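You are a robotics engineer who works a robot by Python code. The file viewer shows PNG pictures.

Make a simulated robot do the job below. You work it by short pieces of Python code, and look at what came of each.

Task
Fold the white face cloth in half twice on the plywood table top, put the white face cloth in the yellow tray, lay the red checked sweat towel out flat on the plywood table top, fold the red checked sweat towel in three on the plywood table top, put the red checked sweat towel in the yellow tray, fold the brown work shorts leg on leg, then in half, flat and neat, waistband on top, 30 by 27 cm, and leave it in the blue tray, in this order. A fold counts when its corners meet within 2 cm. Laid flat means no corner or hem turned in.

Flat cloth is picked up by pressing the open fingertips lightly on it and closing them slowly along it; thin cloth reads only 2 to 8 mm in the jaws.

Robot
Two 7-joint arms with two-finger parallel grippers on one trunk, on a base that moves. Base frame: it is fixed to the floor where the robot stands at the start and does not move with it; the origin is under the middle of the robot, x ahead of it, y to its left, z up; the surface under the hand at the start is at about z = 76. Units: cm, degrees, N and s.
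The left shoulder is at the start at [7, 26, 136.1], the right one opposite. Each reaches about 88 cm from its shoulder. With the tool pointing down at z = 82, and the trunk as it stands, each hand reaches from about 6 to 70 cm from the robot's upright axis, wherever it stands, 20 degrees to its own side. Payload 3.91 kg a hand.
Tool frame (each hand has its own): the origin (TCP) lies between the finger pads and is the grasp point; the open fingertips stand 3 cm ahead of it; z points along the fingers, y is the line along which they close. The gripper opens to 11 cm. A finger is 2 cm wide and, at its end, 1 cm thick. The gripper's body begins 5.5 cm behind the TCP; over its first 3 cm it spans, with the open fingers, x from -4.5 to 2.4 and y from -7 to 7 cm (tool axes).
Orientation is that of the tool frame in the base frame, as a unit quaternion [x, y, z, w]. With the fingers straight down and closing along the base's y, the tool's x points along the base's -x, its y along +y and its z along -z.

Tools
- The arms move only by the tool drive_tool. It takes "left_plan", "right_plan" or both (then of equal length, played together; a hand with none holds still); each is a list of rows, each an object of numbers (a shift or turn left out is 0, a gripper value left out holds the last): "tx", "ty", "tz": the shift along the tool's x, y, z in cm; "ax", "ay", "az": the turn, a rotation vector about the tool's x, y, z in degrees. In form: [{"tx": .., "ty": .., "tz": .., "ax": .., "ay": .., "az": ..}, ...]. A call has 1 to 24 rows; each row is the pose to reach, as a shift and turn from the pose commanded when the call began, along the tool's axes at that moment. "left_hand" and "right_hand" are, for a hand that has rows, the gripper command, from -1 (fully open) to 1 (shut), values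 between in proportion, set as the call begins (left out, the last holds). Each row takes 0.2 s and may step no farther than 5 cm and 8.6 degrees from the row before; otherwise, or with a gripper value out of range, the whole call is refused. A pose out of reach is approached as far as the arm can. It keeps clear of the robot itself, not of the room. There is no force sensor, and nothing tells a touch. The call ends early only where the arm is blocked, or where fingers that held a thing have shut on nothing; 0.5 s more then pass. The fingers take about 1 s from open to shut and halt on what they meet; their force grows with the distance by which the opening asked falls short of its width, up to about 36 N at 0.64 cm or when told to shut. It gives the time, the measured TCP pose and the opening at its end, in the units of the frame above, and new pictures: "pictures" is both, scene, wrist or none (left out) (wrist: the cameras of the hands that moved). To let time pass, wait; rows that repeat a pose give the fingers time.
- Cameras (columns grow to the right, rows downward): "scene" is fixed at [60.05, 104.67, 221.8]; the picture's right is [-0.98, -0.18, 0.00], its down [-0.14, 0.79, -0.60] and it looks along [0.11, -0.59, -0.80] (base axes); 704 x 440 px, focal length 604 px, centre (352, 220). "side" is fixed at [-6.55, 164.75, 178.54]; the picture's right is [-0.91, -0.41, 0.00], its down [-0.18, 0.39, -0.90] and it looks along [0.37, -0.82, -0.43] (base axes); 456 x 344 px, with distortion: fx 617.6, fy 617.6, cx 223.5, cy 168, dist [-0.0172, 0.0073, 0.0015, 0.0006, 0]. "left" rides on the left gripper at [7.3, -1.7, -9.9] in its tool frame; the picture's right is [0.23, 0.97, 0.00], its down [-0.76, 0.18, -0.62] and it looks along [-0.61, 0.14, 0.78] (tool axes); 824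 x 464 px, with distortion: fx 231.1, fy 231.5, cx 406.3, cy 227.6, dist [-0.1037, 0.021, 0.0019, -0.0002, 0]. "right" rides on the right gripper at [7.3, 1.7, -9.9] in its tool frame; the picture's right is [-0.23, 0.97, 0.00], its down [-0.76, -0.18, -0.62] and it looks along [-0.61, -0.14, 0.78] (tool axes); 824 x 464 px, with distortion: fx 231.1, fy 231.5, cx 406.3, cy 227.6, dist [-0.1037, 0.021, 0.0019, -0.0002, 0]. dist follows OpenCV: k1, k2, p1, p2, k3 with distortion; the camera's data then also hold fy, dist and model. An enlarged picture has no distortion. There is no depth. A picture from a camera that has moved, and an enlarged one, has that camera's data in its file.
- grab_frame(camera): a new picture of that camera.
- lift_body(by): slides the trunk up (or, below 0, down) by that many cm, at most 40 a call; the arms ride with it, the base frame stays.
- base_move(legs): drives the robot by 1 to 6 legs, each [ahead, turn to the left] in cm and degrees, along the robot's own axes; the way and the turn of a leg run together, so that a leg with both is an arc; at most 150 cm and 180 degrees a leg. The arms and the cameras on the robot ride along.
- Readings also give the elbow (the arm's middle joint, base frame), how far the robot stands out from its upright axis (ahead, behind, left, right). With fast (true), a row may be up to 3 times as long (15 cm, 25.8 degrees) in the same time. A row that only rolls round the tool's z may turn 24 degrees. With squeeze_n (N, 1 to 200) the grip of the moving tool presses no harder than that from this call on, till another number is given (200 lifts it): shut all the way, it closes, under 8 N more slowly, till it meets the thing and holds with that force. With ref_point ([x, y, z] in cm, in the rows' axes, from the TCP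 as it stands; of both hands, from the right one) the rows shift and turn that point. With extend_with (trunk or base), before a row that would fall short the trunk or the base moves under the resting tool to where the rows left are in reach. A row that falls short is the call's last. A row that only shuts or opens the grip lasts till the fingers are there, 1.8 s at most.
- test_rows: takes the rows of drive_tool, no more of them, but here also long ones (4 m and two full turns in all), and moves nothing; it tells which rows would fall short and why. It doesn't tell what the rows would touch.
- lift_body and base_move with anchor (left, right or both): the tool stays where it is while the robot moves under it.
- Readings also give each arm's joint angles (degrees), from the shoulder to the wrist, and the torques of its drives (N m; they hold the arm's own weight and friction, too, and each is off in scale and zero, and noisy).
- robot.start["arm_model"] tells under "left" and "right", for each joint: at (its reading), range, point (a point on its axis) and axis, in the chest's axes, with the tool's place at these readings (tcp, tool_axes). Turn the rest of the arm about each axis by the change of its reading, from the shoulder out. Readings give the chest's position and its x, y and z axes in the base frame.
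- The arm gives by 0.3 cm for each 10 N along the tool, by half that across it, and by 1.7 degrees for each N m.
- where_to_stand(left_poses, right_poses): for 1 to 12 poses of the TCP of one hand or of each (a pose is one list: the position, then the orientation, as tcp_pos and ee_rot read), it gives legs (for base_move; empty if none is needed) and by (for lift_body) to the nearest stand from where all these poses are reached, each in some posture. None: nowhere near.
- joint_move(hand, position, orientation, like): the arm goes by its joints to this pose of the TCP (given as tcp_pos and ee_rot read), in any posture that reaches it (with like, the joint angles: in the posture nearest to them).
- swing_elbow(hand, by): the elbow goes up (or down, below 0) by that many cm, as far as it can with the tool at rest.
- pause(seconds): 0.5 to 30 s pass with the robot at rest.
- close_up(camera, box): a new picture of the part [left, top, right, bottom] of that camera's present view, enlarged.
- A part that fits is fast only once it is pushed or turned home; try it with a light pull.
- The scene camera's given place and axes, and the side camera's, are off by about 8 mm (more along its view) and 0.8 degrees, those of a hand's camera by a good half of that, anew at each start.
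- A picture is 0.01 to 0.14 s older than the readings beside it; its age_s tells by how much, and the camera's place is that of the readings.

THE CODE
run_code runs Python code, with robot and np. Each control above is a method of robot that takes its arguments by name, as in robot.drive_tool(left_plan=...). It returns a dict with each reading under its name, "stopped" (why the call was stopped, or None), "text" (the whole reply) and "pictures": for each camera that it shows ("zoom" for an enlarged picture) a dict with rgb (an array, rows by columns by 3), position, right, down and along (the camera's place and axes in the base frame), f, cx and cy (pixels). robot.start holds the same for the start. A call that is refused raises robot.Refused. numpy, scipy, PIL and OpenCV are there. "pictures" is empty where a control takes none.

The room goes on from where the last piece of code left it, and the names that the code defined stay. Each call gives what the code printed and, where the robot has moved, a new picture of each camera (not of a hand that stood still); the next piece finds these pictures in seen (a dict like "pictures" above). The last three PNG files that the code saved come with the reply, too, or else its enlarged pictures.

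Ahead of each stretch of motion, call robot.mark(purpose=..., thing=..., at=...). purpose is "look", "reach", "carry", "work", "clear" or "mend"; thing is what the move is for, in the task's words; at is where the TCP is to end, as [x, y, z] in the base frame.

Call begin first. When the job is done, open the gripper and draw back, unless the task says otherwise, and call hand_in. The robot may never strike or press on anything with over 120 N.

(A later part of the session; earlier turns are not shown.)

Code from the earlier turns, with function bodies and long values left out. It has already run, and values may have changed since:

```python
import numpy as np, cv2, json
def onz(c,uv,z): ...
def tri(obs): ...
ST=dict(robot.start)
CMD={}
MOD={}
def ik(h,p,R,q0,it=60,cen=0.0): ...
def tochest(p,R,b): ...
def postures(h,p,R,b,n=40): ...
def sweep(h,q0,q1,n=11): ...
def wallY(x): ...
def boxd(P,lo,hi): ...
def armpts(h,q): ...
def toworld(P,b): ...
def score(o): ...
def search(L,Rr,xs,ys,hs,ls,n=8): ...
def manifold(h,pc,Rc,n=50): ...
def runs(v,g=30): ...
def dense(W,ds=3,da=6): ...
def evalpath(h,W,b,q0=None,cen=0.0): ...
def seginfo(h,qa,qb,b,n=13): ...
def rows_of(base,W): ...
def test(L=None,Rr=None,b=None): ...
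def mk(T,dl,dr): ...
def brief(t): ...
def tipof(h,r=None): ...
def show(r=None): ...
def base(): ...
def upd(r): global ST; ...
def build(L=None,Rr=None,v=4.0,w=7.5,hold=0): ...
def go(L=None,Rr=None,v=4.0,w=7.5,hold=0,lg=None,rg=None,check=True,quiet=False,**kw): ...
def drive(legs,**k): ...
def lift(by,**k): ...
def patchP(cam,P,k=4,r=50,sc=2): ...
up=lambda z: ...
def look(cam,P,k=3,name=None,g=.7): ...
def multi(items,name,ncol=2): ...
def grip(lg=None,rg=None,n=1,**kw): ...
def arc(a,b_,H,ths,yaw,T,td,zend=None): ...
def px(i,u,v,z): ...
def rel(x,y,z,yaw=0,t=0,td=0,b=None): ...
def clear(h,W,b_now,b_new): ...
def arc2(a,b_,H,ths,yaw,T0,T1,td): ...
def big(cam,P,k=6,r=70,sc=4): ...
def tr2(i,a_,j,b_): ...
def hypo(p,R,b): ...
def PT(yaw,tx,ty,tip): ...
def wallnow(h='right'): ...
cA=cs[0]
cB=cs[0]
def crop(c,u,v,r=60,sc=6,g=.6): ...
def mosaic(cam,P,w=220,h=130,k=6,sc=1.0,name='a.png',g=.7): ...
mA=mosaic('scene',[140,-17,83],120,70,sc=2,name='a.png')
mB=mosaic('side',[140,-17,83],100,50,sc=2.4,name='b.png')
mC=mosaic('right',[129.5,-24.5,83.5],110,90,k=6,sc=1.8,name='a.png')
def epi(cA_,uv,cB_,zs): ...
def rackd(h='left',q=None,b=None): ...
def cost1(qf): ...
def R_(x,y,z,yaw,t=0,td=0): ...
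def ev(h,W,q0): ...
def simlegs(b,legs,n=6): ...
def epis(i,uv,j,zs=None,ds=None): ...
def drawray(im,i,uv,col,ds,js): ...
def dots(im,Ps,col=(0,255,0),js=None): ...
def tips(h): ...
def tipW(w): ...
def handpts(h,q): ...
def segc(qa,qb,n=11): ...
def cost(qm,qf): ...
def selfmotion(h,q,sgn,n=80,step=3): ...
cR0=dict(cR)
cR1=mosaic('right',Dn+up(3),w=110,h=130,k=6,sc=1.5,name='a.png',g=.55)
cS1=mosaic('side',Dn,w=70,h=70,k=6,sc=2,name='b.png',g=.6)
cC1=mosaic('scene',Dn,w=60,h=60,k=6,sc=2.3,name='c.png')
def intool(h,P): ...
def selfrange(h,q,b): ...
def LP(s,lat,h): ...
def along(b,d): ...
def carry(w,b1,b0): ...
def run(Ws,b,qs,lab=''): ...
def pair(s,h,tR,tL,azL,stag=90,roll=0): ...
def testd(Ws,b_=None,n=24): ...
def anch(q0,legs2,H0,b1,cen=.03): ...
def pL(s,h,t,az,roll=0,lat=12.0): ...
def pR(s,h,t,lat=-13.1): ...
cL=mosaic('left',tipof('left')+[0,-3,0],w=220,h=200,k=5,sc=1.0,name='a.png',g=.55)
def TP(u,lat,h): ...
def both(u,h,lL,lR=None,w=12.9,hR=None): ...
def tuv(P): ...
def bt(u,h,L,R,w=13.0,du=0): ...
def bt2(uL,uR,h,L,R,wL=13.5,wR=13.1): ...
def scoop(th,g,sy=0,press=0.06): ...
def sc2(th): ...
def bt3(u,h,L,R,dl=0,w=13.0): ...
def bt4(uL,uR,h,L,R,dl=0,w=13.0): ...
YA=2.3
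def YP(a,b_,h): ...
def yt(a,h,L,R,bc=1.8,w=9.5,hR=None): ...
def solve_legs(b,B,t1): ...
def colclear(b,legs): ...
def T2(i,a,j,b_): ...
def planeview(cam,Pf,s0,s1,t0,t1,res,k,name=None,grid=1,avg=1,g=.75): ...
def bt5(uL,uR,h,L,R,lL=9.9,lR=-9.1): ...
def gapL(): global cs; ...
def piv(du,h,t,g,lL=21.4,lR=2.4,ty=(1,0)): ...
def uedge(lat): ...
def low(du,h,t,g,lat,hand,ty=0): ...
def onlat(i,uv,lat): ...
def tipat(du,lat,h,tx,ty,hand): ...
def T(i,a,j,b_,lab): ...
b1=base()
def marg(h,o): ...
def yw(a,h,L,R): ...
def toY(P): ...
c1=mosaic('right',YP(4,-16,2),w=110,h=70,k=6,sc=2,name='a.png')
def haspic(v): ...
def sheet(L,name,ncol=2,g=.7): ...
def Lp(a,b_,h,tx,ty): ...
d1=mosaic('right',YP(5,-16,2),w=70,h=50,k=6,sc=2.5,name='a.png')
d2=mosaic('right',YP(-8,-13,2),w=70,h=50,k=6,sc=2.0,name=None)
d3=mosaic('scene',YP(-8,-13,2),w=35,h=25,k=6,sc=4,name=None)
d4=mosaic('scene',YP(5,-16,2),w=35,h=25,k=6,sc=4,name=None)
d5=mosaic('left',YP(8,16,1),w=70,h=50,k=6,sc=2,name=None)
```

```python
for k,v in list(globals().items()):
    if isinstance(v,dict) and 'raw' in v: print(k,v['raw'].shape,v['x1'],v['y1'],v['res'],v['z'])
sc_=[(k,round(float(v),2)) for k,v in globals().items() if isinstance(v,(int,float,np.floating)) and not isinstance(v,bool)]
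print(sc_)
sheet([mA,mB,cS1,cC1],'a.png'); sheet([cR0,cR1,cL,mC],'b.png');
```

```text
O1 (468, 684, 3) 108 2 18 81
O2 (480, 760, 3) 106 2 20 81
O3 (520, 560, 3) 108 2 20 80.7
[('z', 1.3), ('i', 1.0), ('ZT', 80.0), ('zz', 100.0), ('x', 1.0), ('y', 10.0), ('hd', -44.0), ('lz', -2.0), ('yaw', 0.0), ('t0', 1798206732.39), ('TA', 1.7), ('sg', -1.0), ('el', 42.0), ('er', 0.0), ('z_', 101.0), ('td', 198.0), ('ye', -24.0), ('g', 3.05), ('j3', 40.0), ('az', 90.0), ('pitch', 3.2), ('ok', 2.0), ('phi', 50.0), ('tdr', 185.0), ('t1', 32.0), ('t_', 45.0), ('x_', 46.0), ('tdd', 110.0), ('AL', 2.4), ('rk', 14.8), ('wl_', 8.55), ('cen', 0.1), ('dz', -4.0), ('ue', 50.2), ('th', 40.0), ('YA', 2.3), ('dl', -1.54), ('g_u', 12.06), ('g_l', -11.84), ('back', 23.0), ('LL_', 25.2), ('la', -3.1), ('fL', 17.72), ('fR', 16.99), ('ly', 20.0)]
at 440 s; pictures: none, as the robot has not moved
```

View /workdir/runs/start0/a.png

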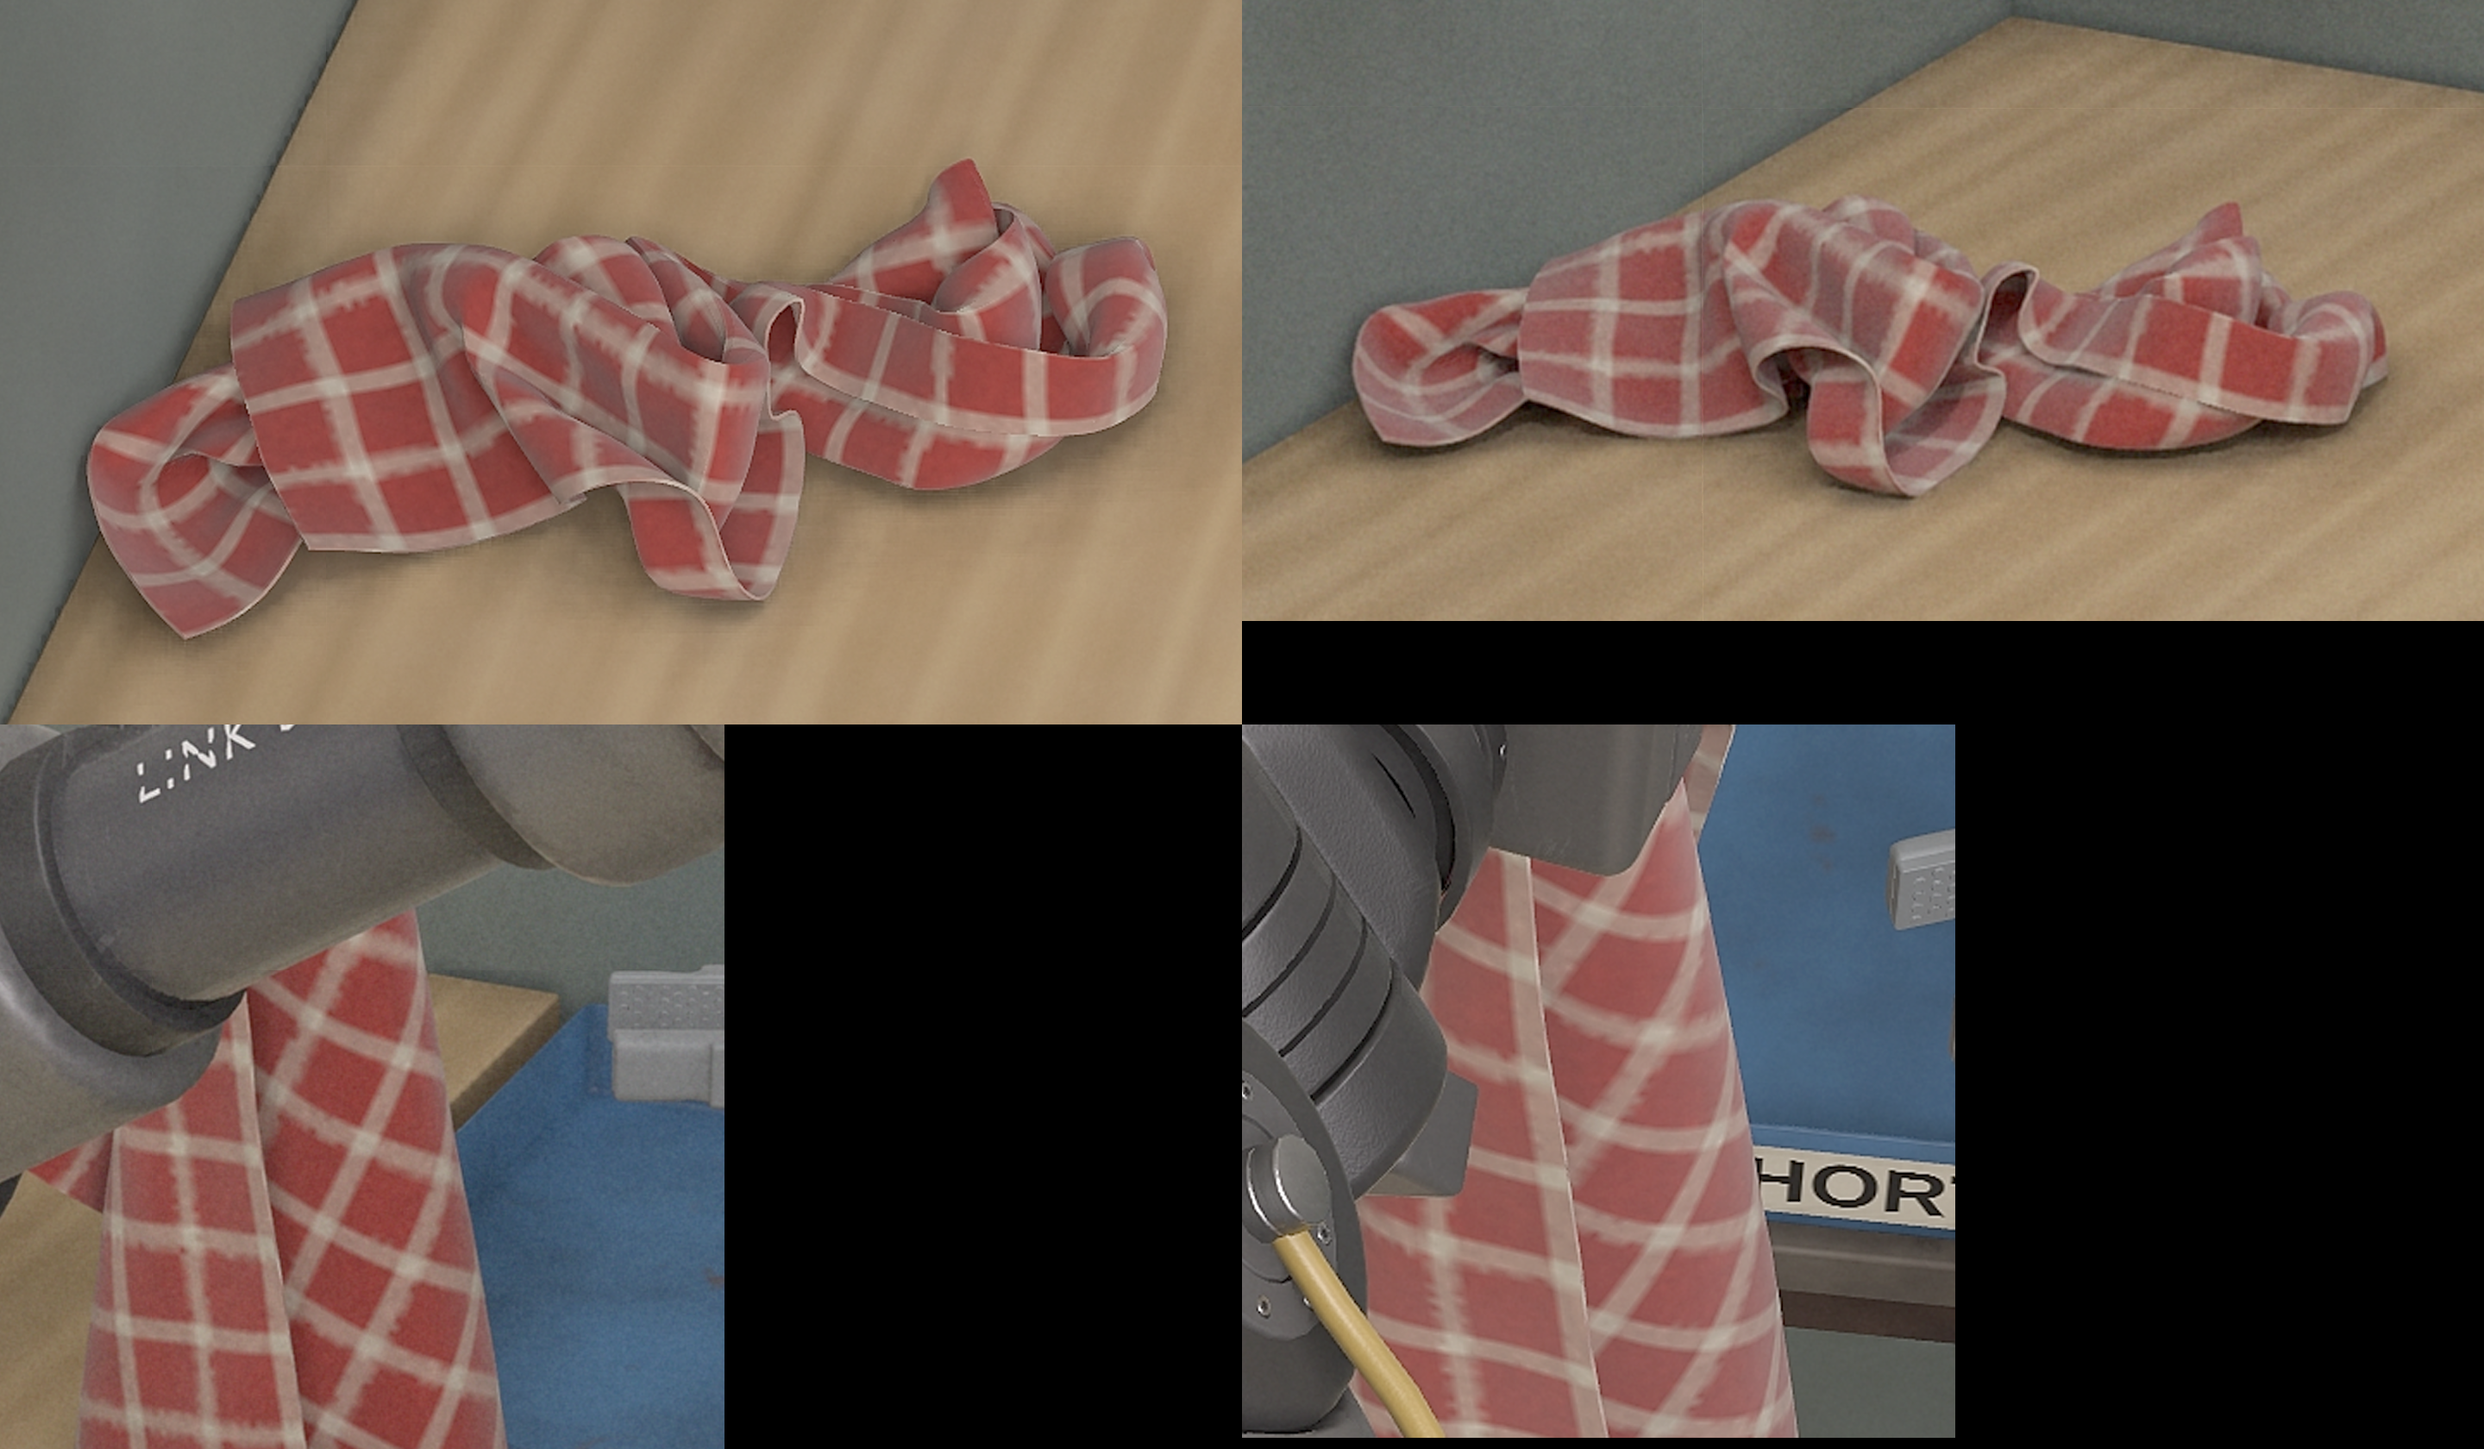

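View /workdir/runs/start0/b.png

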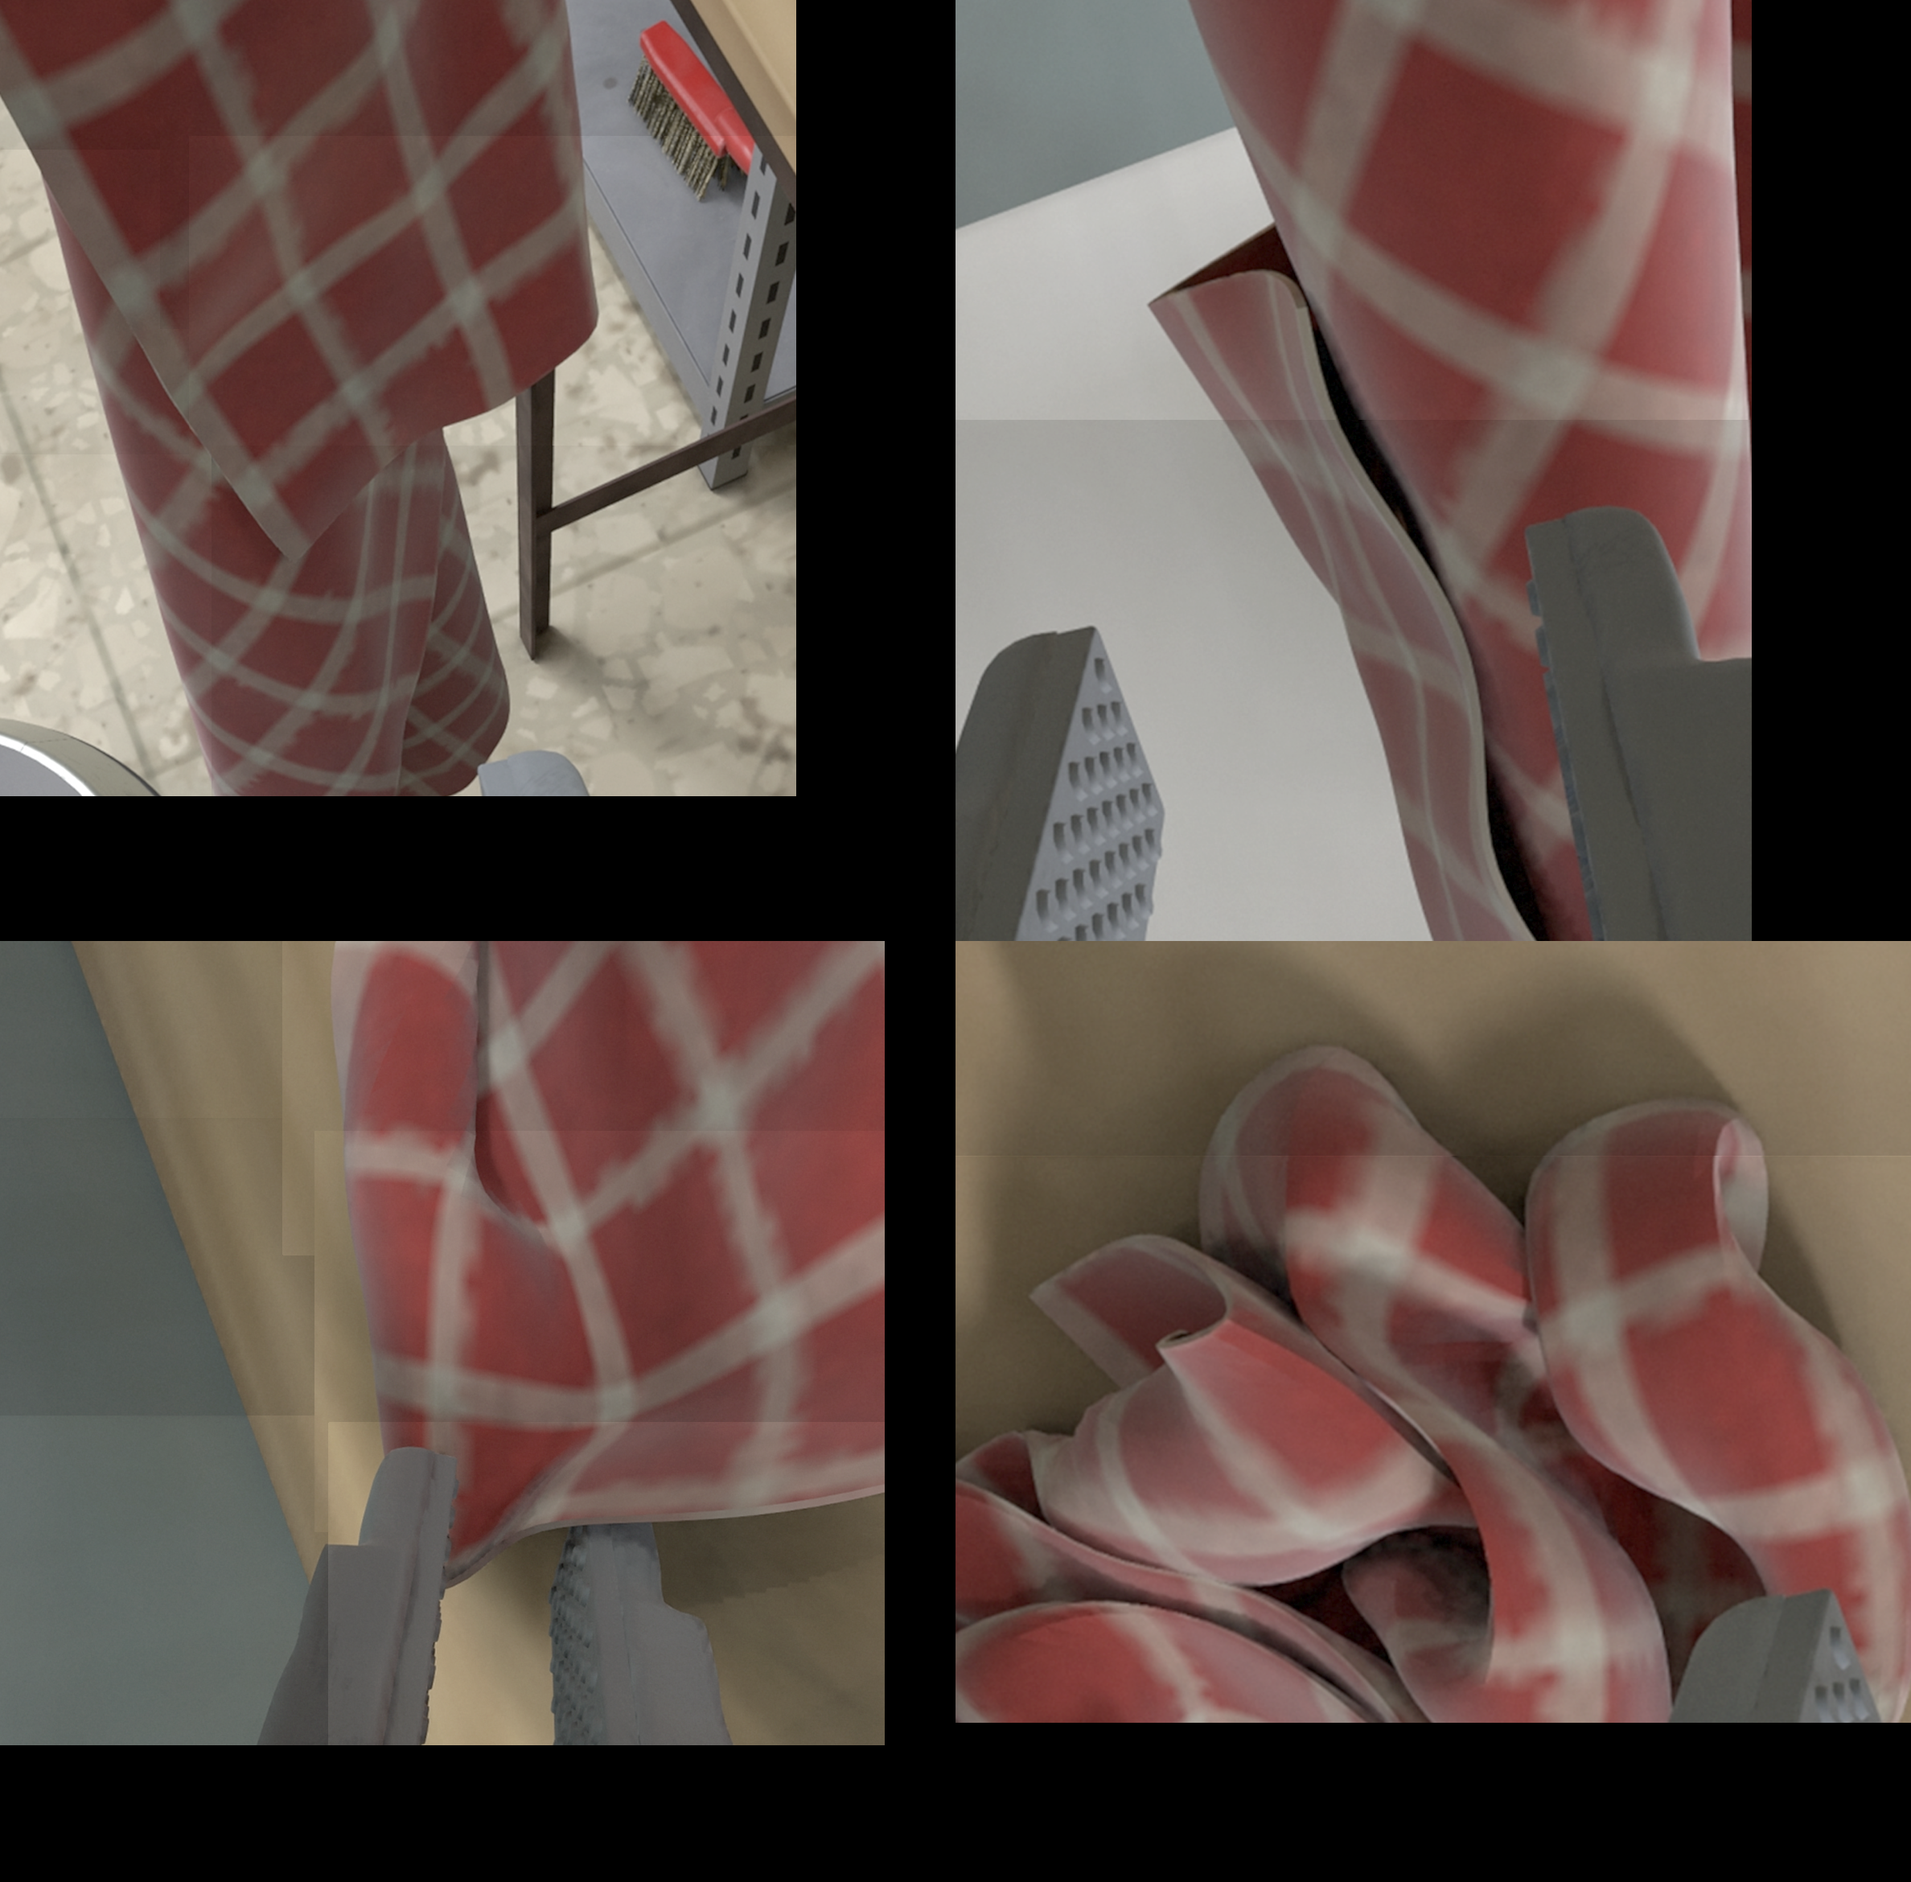

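```python
import linecache,re
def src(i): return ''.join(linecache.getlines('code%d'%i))
idx=[i for i in range(1,270) if src(i)]
print(len(idx))
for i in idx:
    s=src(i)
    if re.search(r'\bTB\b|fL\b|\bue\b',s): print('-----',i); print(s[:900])
```

```text
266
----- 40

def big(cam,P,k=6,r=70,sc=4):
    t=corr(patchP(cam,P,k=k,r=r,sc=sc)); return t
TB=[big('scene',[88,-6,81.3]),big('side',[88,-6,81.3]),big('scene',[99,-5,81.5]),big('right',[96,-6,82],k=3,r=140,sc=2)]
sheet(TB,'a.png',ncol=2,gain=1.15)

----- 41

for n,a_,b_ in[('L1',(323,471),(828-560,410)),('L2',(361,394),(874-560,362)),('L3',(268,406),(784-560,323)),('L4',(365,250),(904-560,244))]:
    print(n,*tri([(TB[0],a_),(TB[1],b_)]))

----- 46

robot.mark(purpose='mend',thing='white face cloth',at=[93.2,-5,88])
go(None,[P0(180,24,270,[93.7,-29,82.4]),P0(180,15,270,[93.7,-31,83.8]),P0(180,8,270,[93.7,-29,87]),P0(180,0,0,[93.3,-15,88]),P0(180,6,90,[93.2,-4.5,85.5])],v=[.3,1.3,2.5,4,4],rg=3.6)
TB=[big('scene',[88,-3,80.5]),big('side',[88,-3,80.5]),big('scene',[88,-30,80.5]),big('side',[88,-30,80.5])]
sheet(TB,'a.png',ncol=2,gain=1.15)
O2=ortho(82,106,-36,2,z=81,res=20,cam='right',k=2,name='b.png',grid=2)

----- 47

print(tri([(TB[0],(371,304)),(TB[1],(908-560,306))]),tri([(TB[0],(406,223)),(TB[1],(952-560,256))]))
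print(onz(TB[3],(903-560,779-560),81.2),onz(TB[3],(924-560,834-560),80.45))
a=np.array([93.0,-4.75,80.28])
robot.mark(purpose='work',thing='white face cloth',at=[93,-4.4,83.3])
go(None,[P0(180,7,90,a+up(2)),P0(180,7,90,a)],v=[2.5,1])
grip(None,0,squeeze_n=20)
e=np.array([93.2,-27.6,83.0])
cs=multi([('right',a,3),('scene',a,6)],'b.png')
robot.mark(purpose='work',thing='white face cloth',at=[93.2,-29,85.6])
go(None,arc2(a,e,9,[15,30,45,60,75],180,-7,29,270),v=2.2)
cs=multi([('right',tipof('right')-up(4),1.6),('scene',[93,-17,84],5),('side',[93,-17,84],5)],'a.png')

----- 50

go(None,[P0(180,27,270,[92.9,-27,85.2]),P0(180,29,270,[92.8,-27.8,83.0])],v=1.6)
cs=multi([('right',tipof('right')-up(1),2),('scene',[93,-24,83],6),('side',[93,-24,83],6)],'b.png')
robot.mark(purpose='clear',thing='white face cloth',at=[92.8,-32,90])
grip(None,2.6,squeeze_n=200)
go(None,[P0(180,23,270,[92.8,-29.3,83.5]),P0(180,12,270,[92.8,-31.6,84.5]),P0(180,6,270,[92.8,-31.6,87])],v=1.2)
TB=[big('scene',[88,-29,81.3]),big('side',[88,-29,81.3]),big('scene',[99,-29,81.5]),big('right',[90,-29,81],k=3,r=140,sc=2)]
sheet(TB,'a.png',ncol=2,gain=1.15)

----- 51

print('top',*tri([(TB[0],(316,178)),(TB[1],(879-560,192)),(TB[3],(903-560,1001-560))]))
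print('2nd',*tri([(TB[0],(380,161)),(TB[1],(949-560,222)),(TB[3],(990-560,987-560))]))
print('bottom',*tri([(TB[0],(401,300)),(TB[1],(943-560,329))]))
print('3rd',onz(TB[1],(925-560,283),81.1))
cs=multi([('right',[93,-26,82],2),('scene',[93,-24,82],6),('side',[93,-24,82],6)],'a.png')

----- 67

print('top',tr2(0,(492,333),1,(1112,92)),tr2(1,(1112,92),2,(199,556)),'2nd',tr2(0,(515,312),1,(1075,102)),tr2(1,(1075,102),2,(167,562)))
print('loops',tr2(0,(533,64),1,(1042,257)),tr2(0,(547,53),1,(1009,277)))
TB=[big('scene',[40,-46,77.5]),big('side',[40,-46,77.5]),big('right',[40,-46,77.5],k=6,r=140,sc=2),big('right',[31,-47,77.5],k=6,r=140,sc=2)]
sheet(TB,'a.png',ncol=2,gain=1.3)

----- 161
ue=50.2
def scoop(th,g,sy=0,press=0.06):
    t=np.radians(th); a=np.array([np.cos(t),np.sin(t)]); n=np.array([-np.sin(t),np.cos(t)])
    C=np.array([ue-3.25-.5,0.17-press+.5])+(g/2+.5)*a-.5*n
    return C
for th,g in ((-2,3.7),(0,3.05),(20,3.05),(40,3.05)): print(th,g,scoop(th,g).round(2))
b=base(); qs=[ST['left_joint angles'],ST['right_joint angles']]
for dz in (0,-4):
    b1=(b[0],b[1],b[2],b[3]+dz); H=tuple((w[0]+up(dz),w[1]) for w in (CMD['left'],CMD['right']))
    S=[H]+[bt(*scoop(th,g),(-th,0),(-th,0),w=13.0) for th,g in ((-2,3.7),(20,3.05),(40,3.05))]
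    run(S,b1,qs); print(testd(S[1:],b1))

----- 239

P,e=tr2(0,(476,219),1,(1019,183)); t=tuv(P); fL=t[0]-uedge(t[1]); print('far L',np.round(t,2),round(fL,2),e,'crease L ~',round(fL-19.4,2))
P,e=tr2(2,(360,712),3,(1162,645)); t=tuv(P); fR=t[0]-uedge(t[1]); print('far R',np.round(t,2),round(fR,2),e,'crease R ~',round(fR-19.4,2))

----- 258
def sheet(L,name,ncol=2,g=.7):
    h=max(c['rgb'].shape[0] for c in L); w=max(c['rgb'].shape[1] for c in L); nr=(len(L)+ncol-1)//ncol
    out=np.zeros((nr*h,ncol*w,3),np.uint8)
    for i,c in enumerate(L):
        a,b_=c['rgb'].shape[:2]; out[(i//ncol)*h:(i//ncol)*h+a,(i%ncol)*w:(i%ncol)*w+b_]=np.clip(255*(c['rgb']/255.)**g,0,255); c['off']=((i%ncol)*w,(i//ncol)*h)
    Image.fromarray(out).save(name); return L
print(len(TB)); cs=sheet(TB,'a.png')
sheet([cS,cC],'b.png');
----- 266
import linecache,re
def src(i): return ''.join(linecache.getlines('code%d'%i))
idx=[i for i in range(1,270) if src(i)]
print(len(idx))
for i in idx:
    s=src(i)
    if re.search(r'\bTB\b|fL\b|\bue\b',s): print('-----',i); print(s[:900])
at 440 s; pictures: none, as the robot has not moved
```

```python
C={}
for n,a_,b_ in[('top_up',(545,322),(610,299)),('top_lo',(543,303.5),(609,279)),('2_up',(515.7,223),(579.5,215)),('2_lo',(513.3,207.5),(576.5,195)),('3_up',(532.7,207.7),(596.8,183.3)),('3_lo',(527.5,196.5),(591.5,166.5)),('4_up',(530,193.8),(593.7,160.3))]:
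    C[n]=tri([(cA,a_),(cB,b_)])[0]; print(n,toY(C[n]).round(2))
print(np.linalg.norm(((C['top_up']+C['top_lo'])/2-(C['2_up']+C['2_lo'])/2)[:2]))
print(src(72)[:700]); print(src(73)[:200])
```

```text
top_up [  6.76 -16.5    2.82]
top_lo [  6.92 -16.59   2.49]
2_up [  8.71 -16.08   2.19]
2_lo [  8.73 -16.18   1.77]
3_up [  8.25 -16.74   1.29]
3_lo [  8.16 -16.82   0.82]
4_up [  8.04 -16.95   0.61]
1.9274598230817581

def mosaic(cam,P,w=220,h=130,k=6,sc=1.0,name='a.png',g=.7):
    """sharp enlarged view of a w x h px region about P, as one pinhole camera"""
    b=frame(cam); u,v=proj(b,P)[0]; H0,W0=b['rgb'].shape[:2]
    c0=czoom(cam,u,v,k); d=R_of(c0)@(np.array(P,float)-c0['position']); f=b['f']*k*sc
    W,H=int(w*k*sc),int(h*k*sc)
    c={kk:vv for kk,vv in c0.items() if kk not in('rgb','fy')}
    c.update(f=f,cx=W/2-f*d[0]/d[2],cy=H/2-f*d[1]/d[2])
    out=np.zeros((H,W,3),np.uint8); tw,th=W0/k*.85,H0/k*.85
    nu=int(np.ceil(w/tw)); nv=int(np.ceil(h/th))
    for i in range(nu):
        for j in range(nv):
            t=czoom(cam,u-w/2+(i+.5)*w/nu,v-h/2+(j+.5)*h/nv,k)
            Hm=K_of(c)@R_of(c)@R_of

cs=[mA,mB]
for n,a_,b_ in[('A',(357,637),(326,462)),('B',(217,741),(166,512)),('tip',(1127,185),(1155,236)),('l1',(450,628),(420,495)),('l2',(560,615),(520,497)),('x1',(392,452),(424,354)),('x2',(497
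at 440 s; pictures: none, as the robot has not moved
```

```python
print(MOD['right']['rng'].T)
def Rp(a,b_,h,tx,ty,yaw=90): return PT(yaw+YA,tx,ty,YP(a,b_,h))
b=base(); q0=ST['right_joint angles']
for tx,ty,yaw in [(0,32,90),(-8,32,90),(0,34,80),(-5,34,100)]:
    W=[Rp(-4,-12,9,-15,22),Rp(4.6,-15.8,5.5,tx,ty,yaw),Rp(4.8,-16.4,1.9,tx,ty,yaw)]
    o=evalpath('right',[CMD['right']]+W,b,q0=q0,cen=0.03)
    D=build(None,W,3,7)['right']
    camw=min(toY(w[0]+w[1].apply([x,y,z]))[1] for w in D for x in(9.5,) for y in(-1,4) for z in(-8,-12))
    print(tx,ty,yaw,score(o),o[-1]['q'].round(),o[-1]['el'].round(),'cam b',round(camw,1),test(None,D[:24]))
print(toY([37,wallY(37),80]))
```

```text
[[ -66.  -23. -147.    2.  -84. -115. -172.]
 [ 170.  147.  147.  144.   84.  115.  172.]]
0 32 90 (2.4, 9, 9, 14) [ 46.  -0. -48.  22.   0. -60. -86.] [  9. -31. 115.] cam b -18.6 right hand would fall short: row 7, 8 (row 7: the arm is stretched; short by 0.5 cm and 1.0 degrees; the last pose is in reach with the trunk moved by -15.0 cm; with extend_with the robot looks for a place from which the rows are in reach)
-8 32 90 (0.4, 8, 9, 14) [ 49.  -3. -49.  10.   0. -45. -82.] [ 11. -30. 116.] cam b -18.7 right hand would fall short: row 8 (row 8: the arm is stretched; short by 0.7 cm and 0.0 degrees; the last pose is in reach with the trunk moved by -10.0 cm; with extend_with the robot looks for a place from which the rows are in reach)
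0 34 80 (2.6, 0, 9, 14) [ 52.  -7. -51.   2.   0. -50. -74.] [ 13. -28. 118.] cam b -18.2 right hand would fall short: row 7, 8 (row 7: the arm is stretched; short by 0.6 cm and 1.0 degrees; the last pose is in reach with the trunk moved by -15.0 cm; with extend_with the robot looks for a place from which the rows are in reach)
-5 34 100 (1.3, 11, 9, 14) [ 46.  -0. -52.  21.   0. -55. -91.] [  9. -31. 114.] cam b -18.6 right hand would fall short: row 8 (row 8: the arm is stretched; short by 1.9 cm and 0.0 degrees; the last pose is in reach with the trunk moved by -15.0 cm; with extend_with the robot looks for a place from which the rows are in reach)
[  4.52 -19.63   3.8 ]
at 440 s; pictures: scene, side
```

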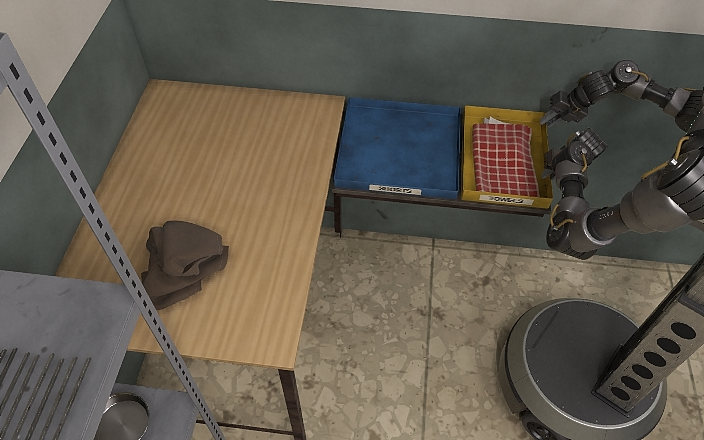

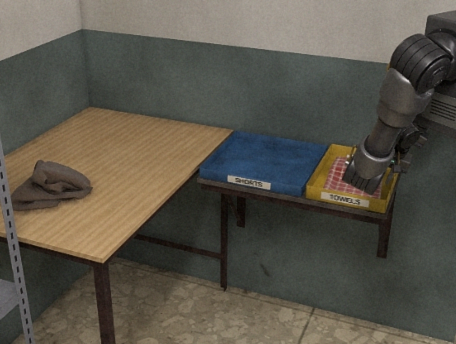

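```python
sA=mosaic('scene',(120,25,85),w=120,h=110,k=6,sc=1.6,name='a.png',g=.55)
sB=mosaic('side',(120,25,85),w=100,h=64,k=6,sc=2.2,name='b.png',g=.55)
```

```text
at 440 s; pictures: a.png, b.png
```

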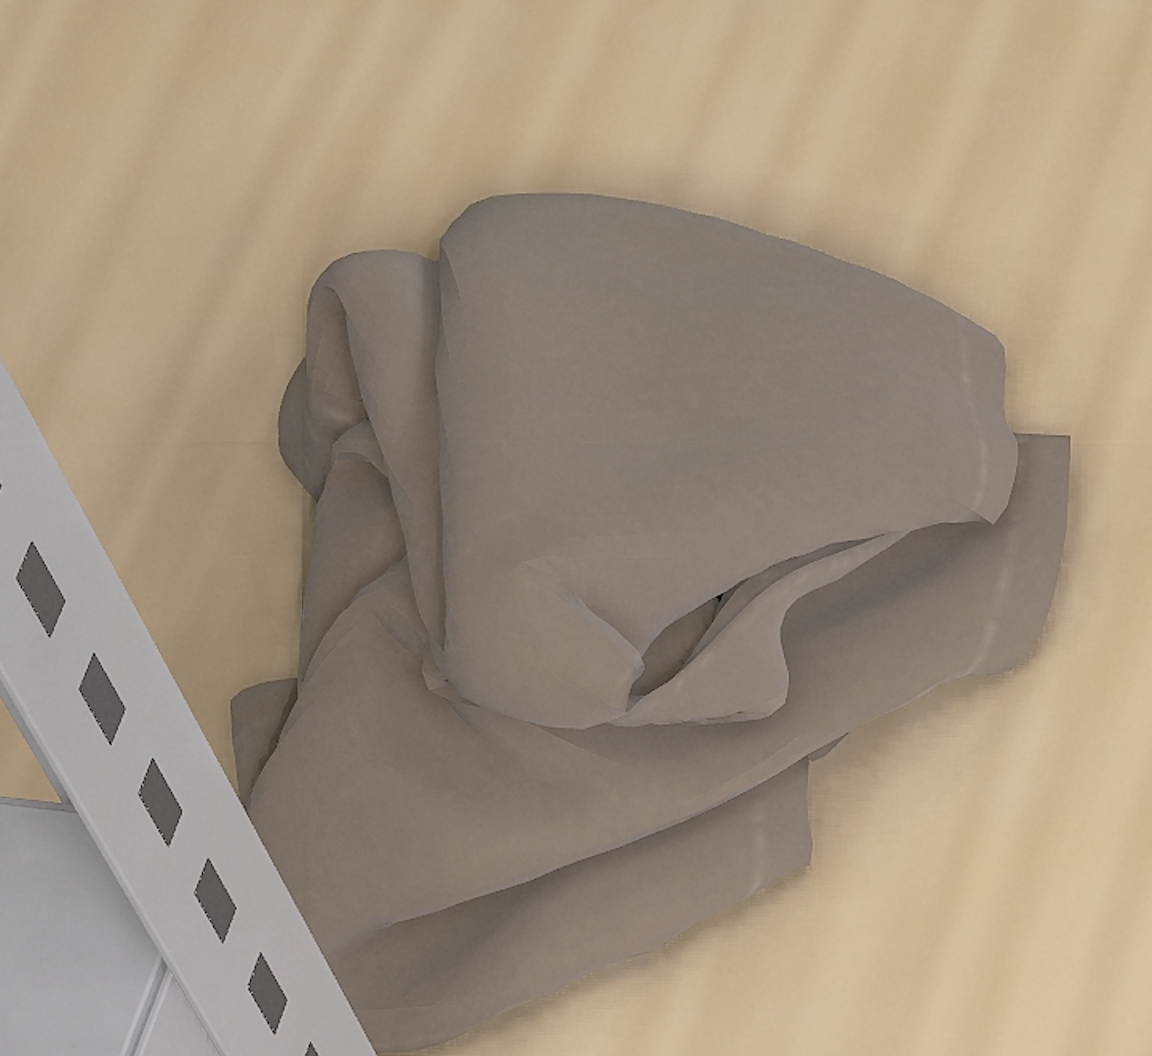

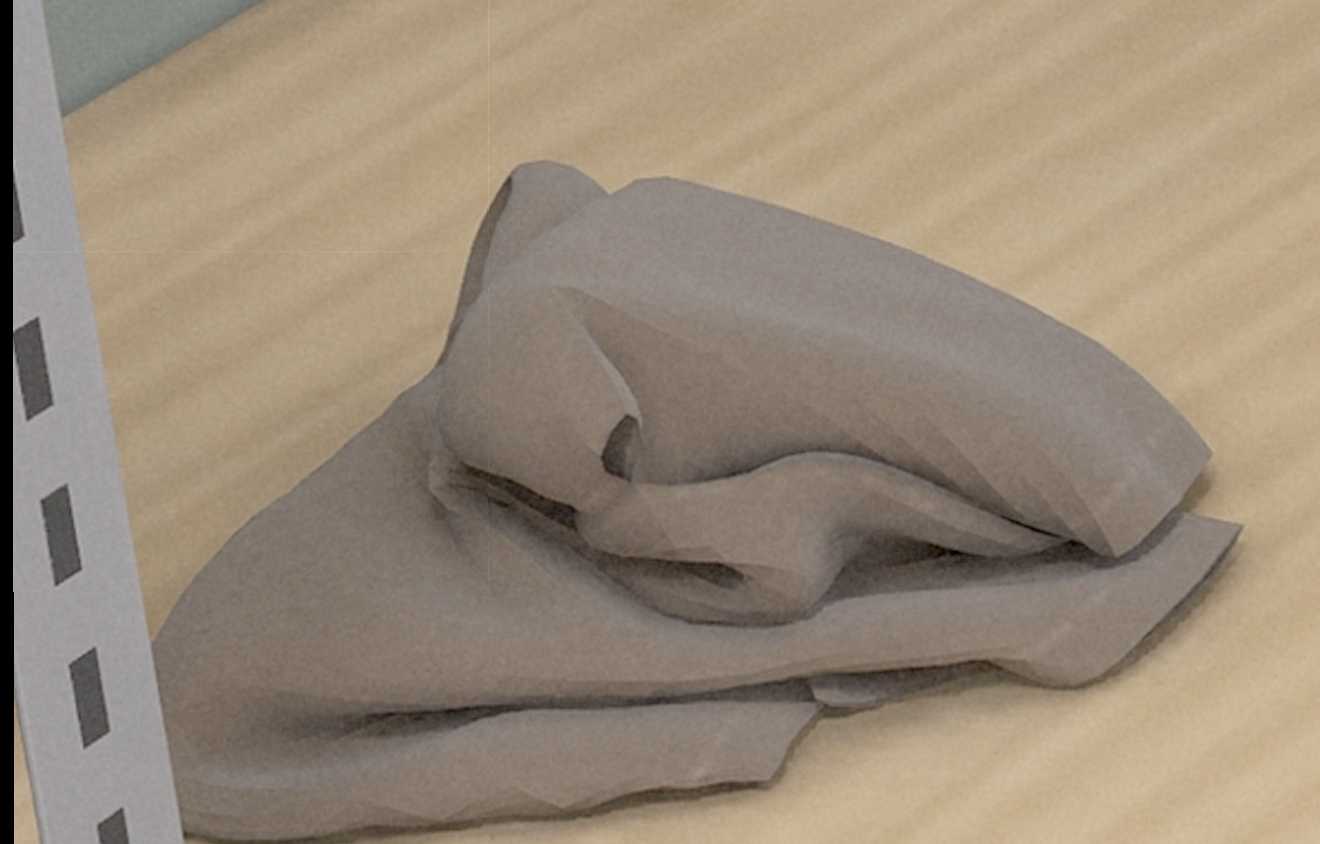

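```python
b=base(); legs=[[10.5,7.0]]
for bb in simlegs(b,legs,4):
    w=toworld(armpts('right',ST['right_joint angles'])[0],bb); print(np.round(bb,1),round(float((w[:,1]-wallY(w[:,0])).min()),1),colclear(bb))
b1=simlegs(b,legs,10)[-1]
HR=carry(CMD['right'],b,b1); HL=carry(CMD['left'],b,b1); print(toY(tipW(HR)).round(1),toY(tipW(HL)).round(1))
for tx,ty,yaw in [(-8,36,90),(0,36,90)]:
    W=[Rp(4.7,-14.5,6.0,tx,ty,yaw),Rp(4.8,-16.3,3.8,tx,ty,yaw),Rp(4.8,-16.3,1.9,tx,ty,yaw)]
    o=evalpath('right',[HR]+W,b1,q0=q0,cen=0.03); print(score(o),o[-1]['q'].round(),o[-1]['el'].round(),test(None,W,b1))
```

```text
Traceback (most recent call last):
  File "code272", line 3, in <module>
    w=toworld(armpts('right',ST['right_joint angles'])[0],bb); print(np.round(bb,1),round(float((w[:,1]-wallY(w[:,0])).min()),1),colclear(bb))
                                                                                                                                 ~~~~~~~~^^^^
TypeError: colclear() missing 1 required positional argument: 'legs'
at 440 s; pictures: none, as the robot has not moved
```

```python
for bb in simlegs(b,legs,3):
    w=toworld(armpts('right',ST['right_joint angles'])[0],bb); print(np.round(bb,1),round(float((w[:,1]-wallY(w[:,0])).min()),1))
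print(colclear(b,legs))
b1=simlegs(b,legs,10)[-1]
HR=carry(CMD['right'],b,b1); HL=carry(CMD['left'],b,b1); print(toY(tipW(HR)).round(1),toY(tipW(HL)).round(1))
for tx,ty,yaw in [(-8,36,90),(0,36,90)]:
    W=[Rp(4.7,-14.5,6.0,tx,ty,yaw),Rp(4.8,-16.3,3.8,tx,ty,yaw),Rp(4.8,-16.3,1.9,tx,ty,yaw)]
    o=evalpath('right',[HR]+W,b1,q0=q0,cen=0.03); print(score(o),o[-1]['q'].round(),o[-1]['el'].round(),test(None,W,b1))
```

```text
[ -7.1   5.3 -27.3   3.1] 9.9
[ -4.    3.8 -24.9   3.1] 8.9
[ -0.8   2.4 -22.6   3.1] 8.0
99
[ 3.7 -9.2  9.5] [ 1.5 12.8  9. ]
(0.0, 29, 8, 18) [ 29.  26. -60.  71. -11. -76. -53.] [  7. -44. 109.] every row is in reach
(0.0, 24, 8, 18) [ 32.  21. -55.  64. -24. -81. -49.] [ 10. -43. 109.] every row is in reach
at 440 s; pictures: scene, side
```

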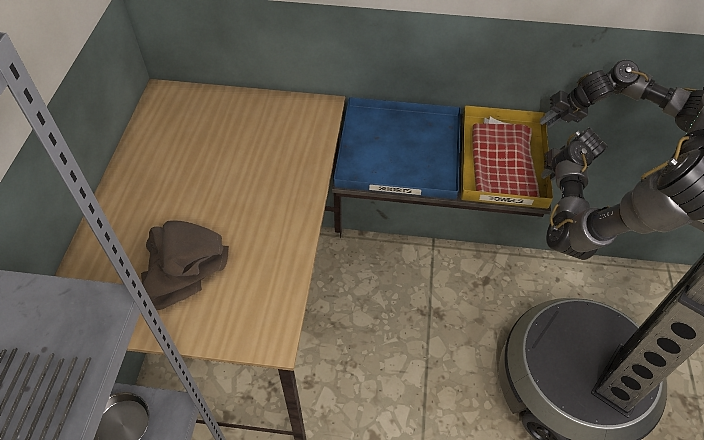

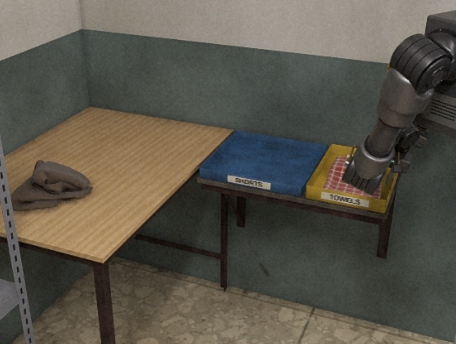

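```python
for legs in ([[7,10]],[[6,10]],[[7,7]]):
    b1=simlegs(b,legs,10)[-1]; HR=carry(CMD['right'],b,b1); HL=carry(CMD['left'],b,b1); print(legs,toY(tipW(HR)).round(1),toY(tipW(HL)).round(1))
    for tx,ty,yaw in [(-8,36,90),(-3,36,90)]:
        W=[Rp(4.7,-14.5,6.0,tx,ty,yaw),Rp(4.8,-16.3,3.8,tx,ty,yaw),Rp(4.8,-16.3,1.9,tx,ty,yaw)]
        o=evalpath('right',[HR]+W,b1,q0=q0,cen=0.03); print(score(o),o[-1]['q'].round(),o[-1]['el'].round(),test(None,W,b1))
```

```text
[[7, 10]] [ 3.1 -5.5  9.5] [-0.2 16.3  9. ]
(0.0, 29, 9, 18) [ 30.  26. -56.  66. -12. -74. -54.] [  7. -43. 110.] every row is in reach
(0.0, 29, 9, 18) [ 32.  23. -54.  61. -20. -76. -52.] [  9. -42. 110.] every row is in reach
[[6, 10]] [ 2.2 -5.   9.5] [-1.1 16.8  9. ]
(0.0, 29, 9, 18) [ 31.  25. -56.  63. -12. -72. -55.] [  7. -42. 110.] every row is in reach
(0.0, 29, 9, 18) [ 33.  22. -54.  58. -19. -75. -53.] [  9. -41. 110.] every row is in reach
[[7, 7]] [ 0.6 -7.5  9.5] [-1.6 14.4  9. ]
(0.0, 29, 9, 18) [ 33.  23. -59.  62. -11. -72. -57.] [  7. -42. 110.] every row is in reach
(0.0, 29, 9, 18) [ 35.  20. -57.  57. -18. -75. -54.] [  9. -41. 110.] every row is in reach
at 440 s; pictures: scene, side
```

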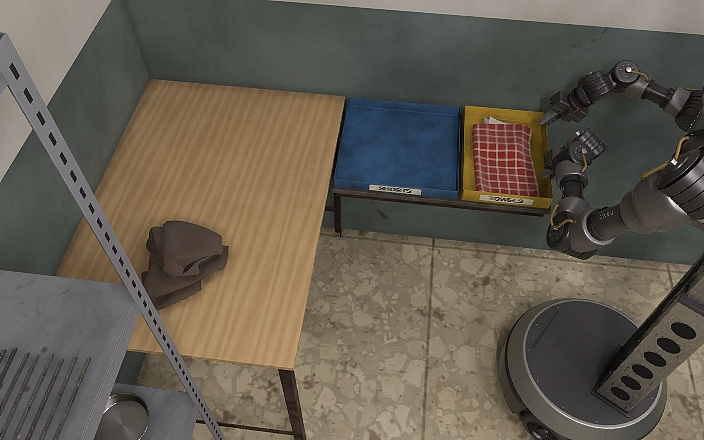

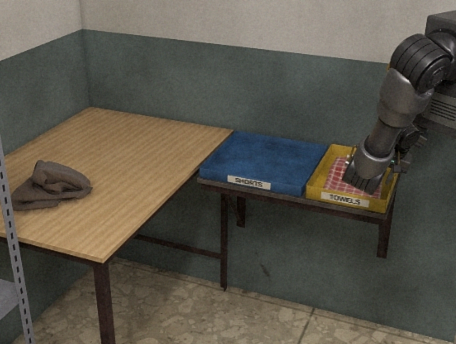

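```python
robot.mark(purpose='mend',thing='white face cloth',at=[37.2,-48.4,80.6])
drive([[6.5,9.5]])
W=[Rp(4.5,-13.5,7.0,-8,30),Rp(4.8,-16.0,4.6,-5,35)]
o=evalpath('right',[CMD['right']]+W,base(),q0=ST['right_joint angles'],cen=0.03); print(score(o),o[-1]['el'].round())
go(None,W,v=[2.5,1.5],w=7,rg=0.9)
print(wallnow())
cs=multi([('right',YP(5,-16,2),3),('scene',YP(5,-16,4),8),('left',YP(8,16.5,1),6),('side',YP(5,-16,4),8)],'a.png')
```

```text
l tip [ 29.98 -17.89  85.19] err [0. 0. 0.] [0. 0. 0.] gap 1.7 q [ 22  -2 -62  88 -35 -84  40] el [23.9, 17.19, 104.7]
r tip [ 34.04 -39.55  85.7 ] err [0. 0. 0.] [0. 0. 0.] gap 1.7 q [  7  21  -6  98 -55 -61 -54] el [-4.7, -37.5, 104.5]
t 442.0 base (-4.6, 4.4, -20.1, 3.1) stopped None
(0.0, 29, 9, 18) [  7. -42. 110.]
l tip [ 30.12 -17.88  85.17] err [ 0.14  0.01 -0.02] [-0.   0.2 -0. ] gap 1.7 q [ 22  -2 -62  88 -35 -84  40] el [23.9, 17.19, 104.7]
r tip [ 37.28 -49.93  80.7 ] err [ 0.14 -0.03 -0.11] [-0.1 -0.1  0. ] gap 0.82 q [ 31  25 -50  68 -20 -79 -54] el [7.3, -42.1, 110.0]
t 444.3 base (-4.4, 4.4, -20.1, 3.1) stopped None
9.4
at 444 s; pictures: scene, right, left, side, a.png
```

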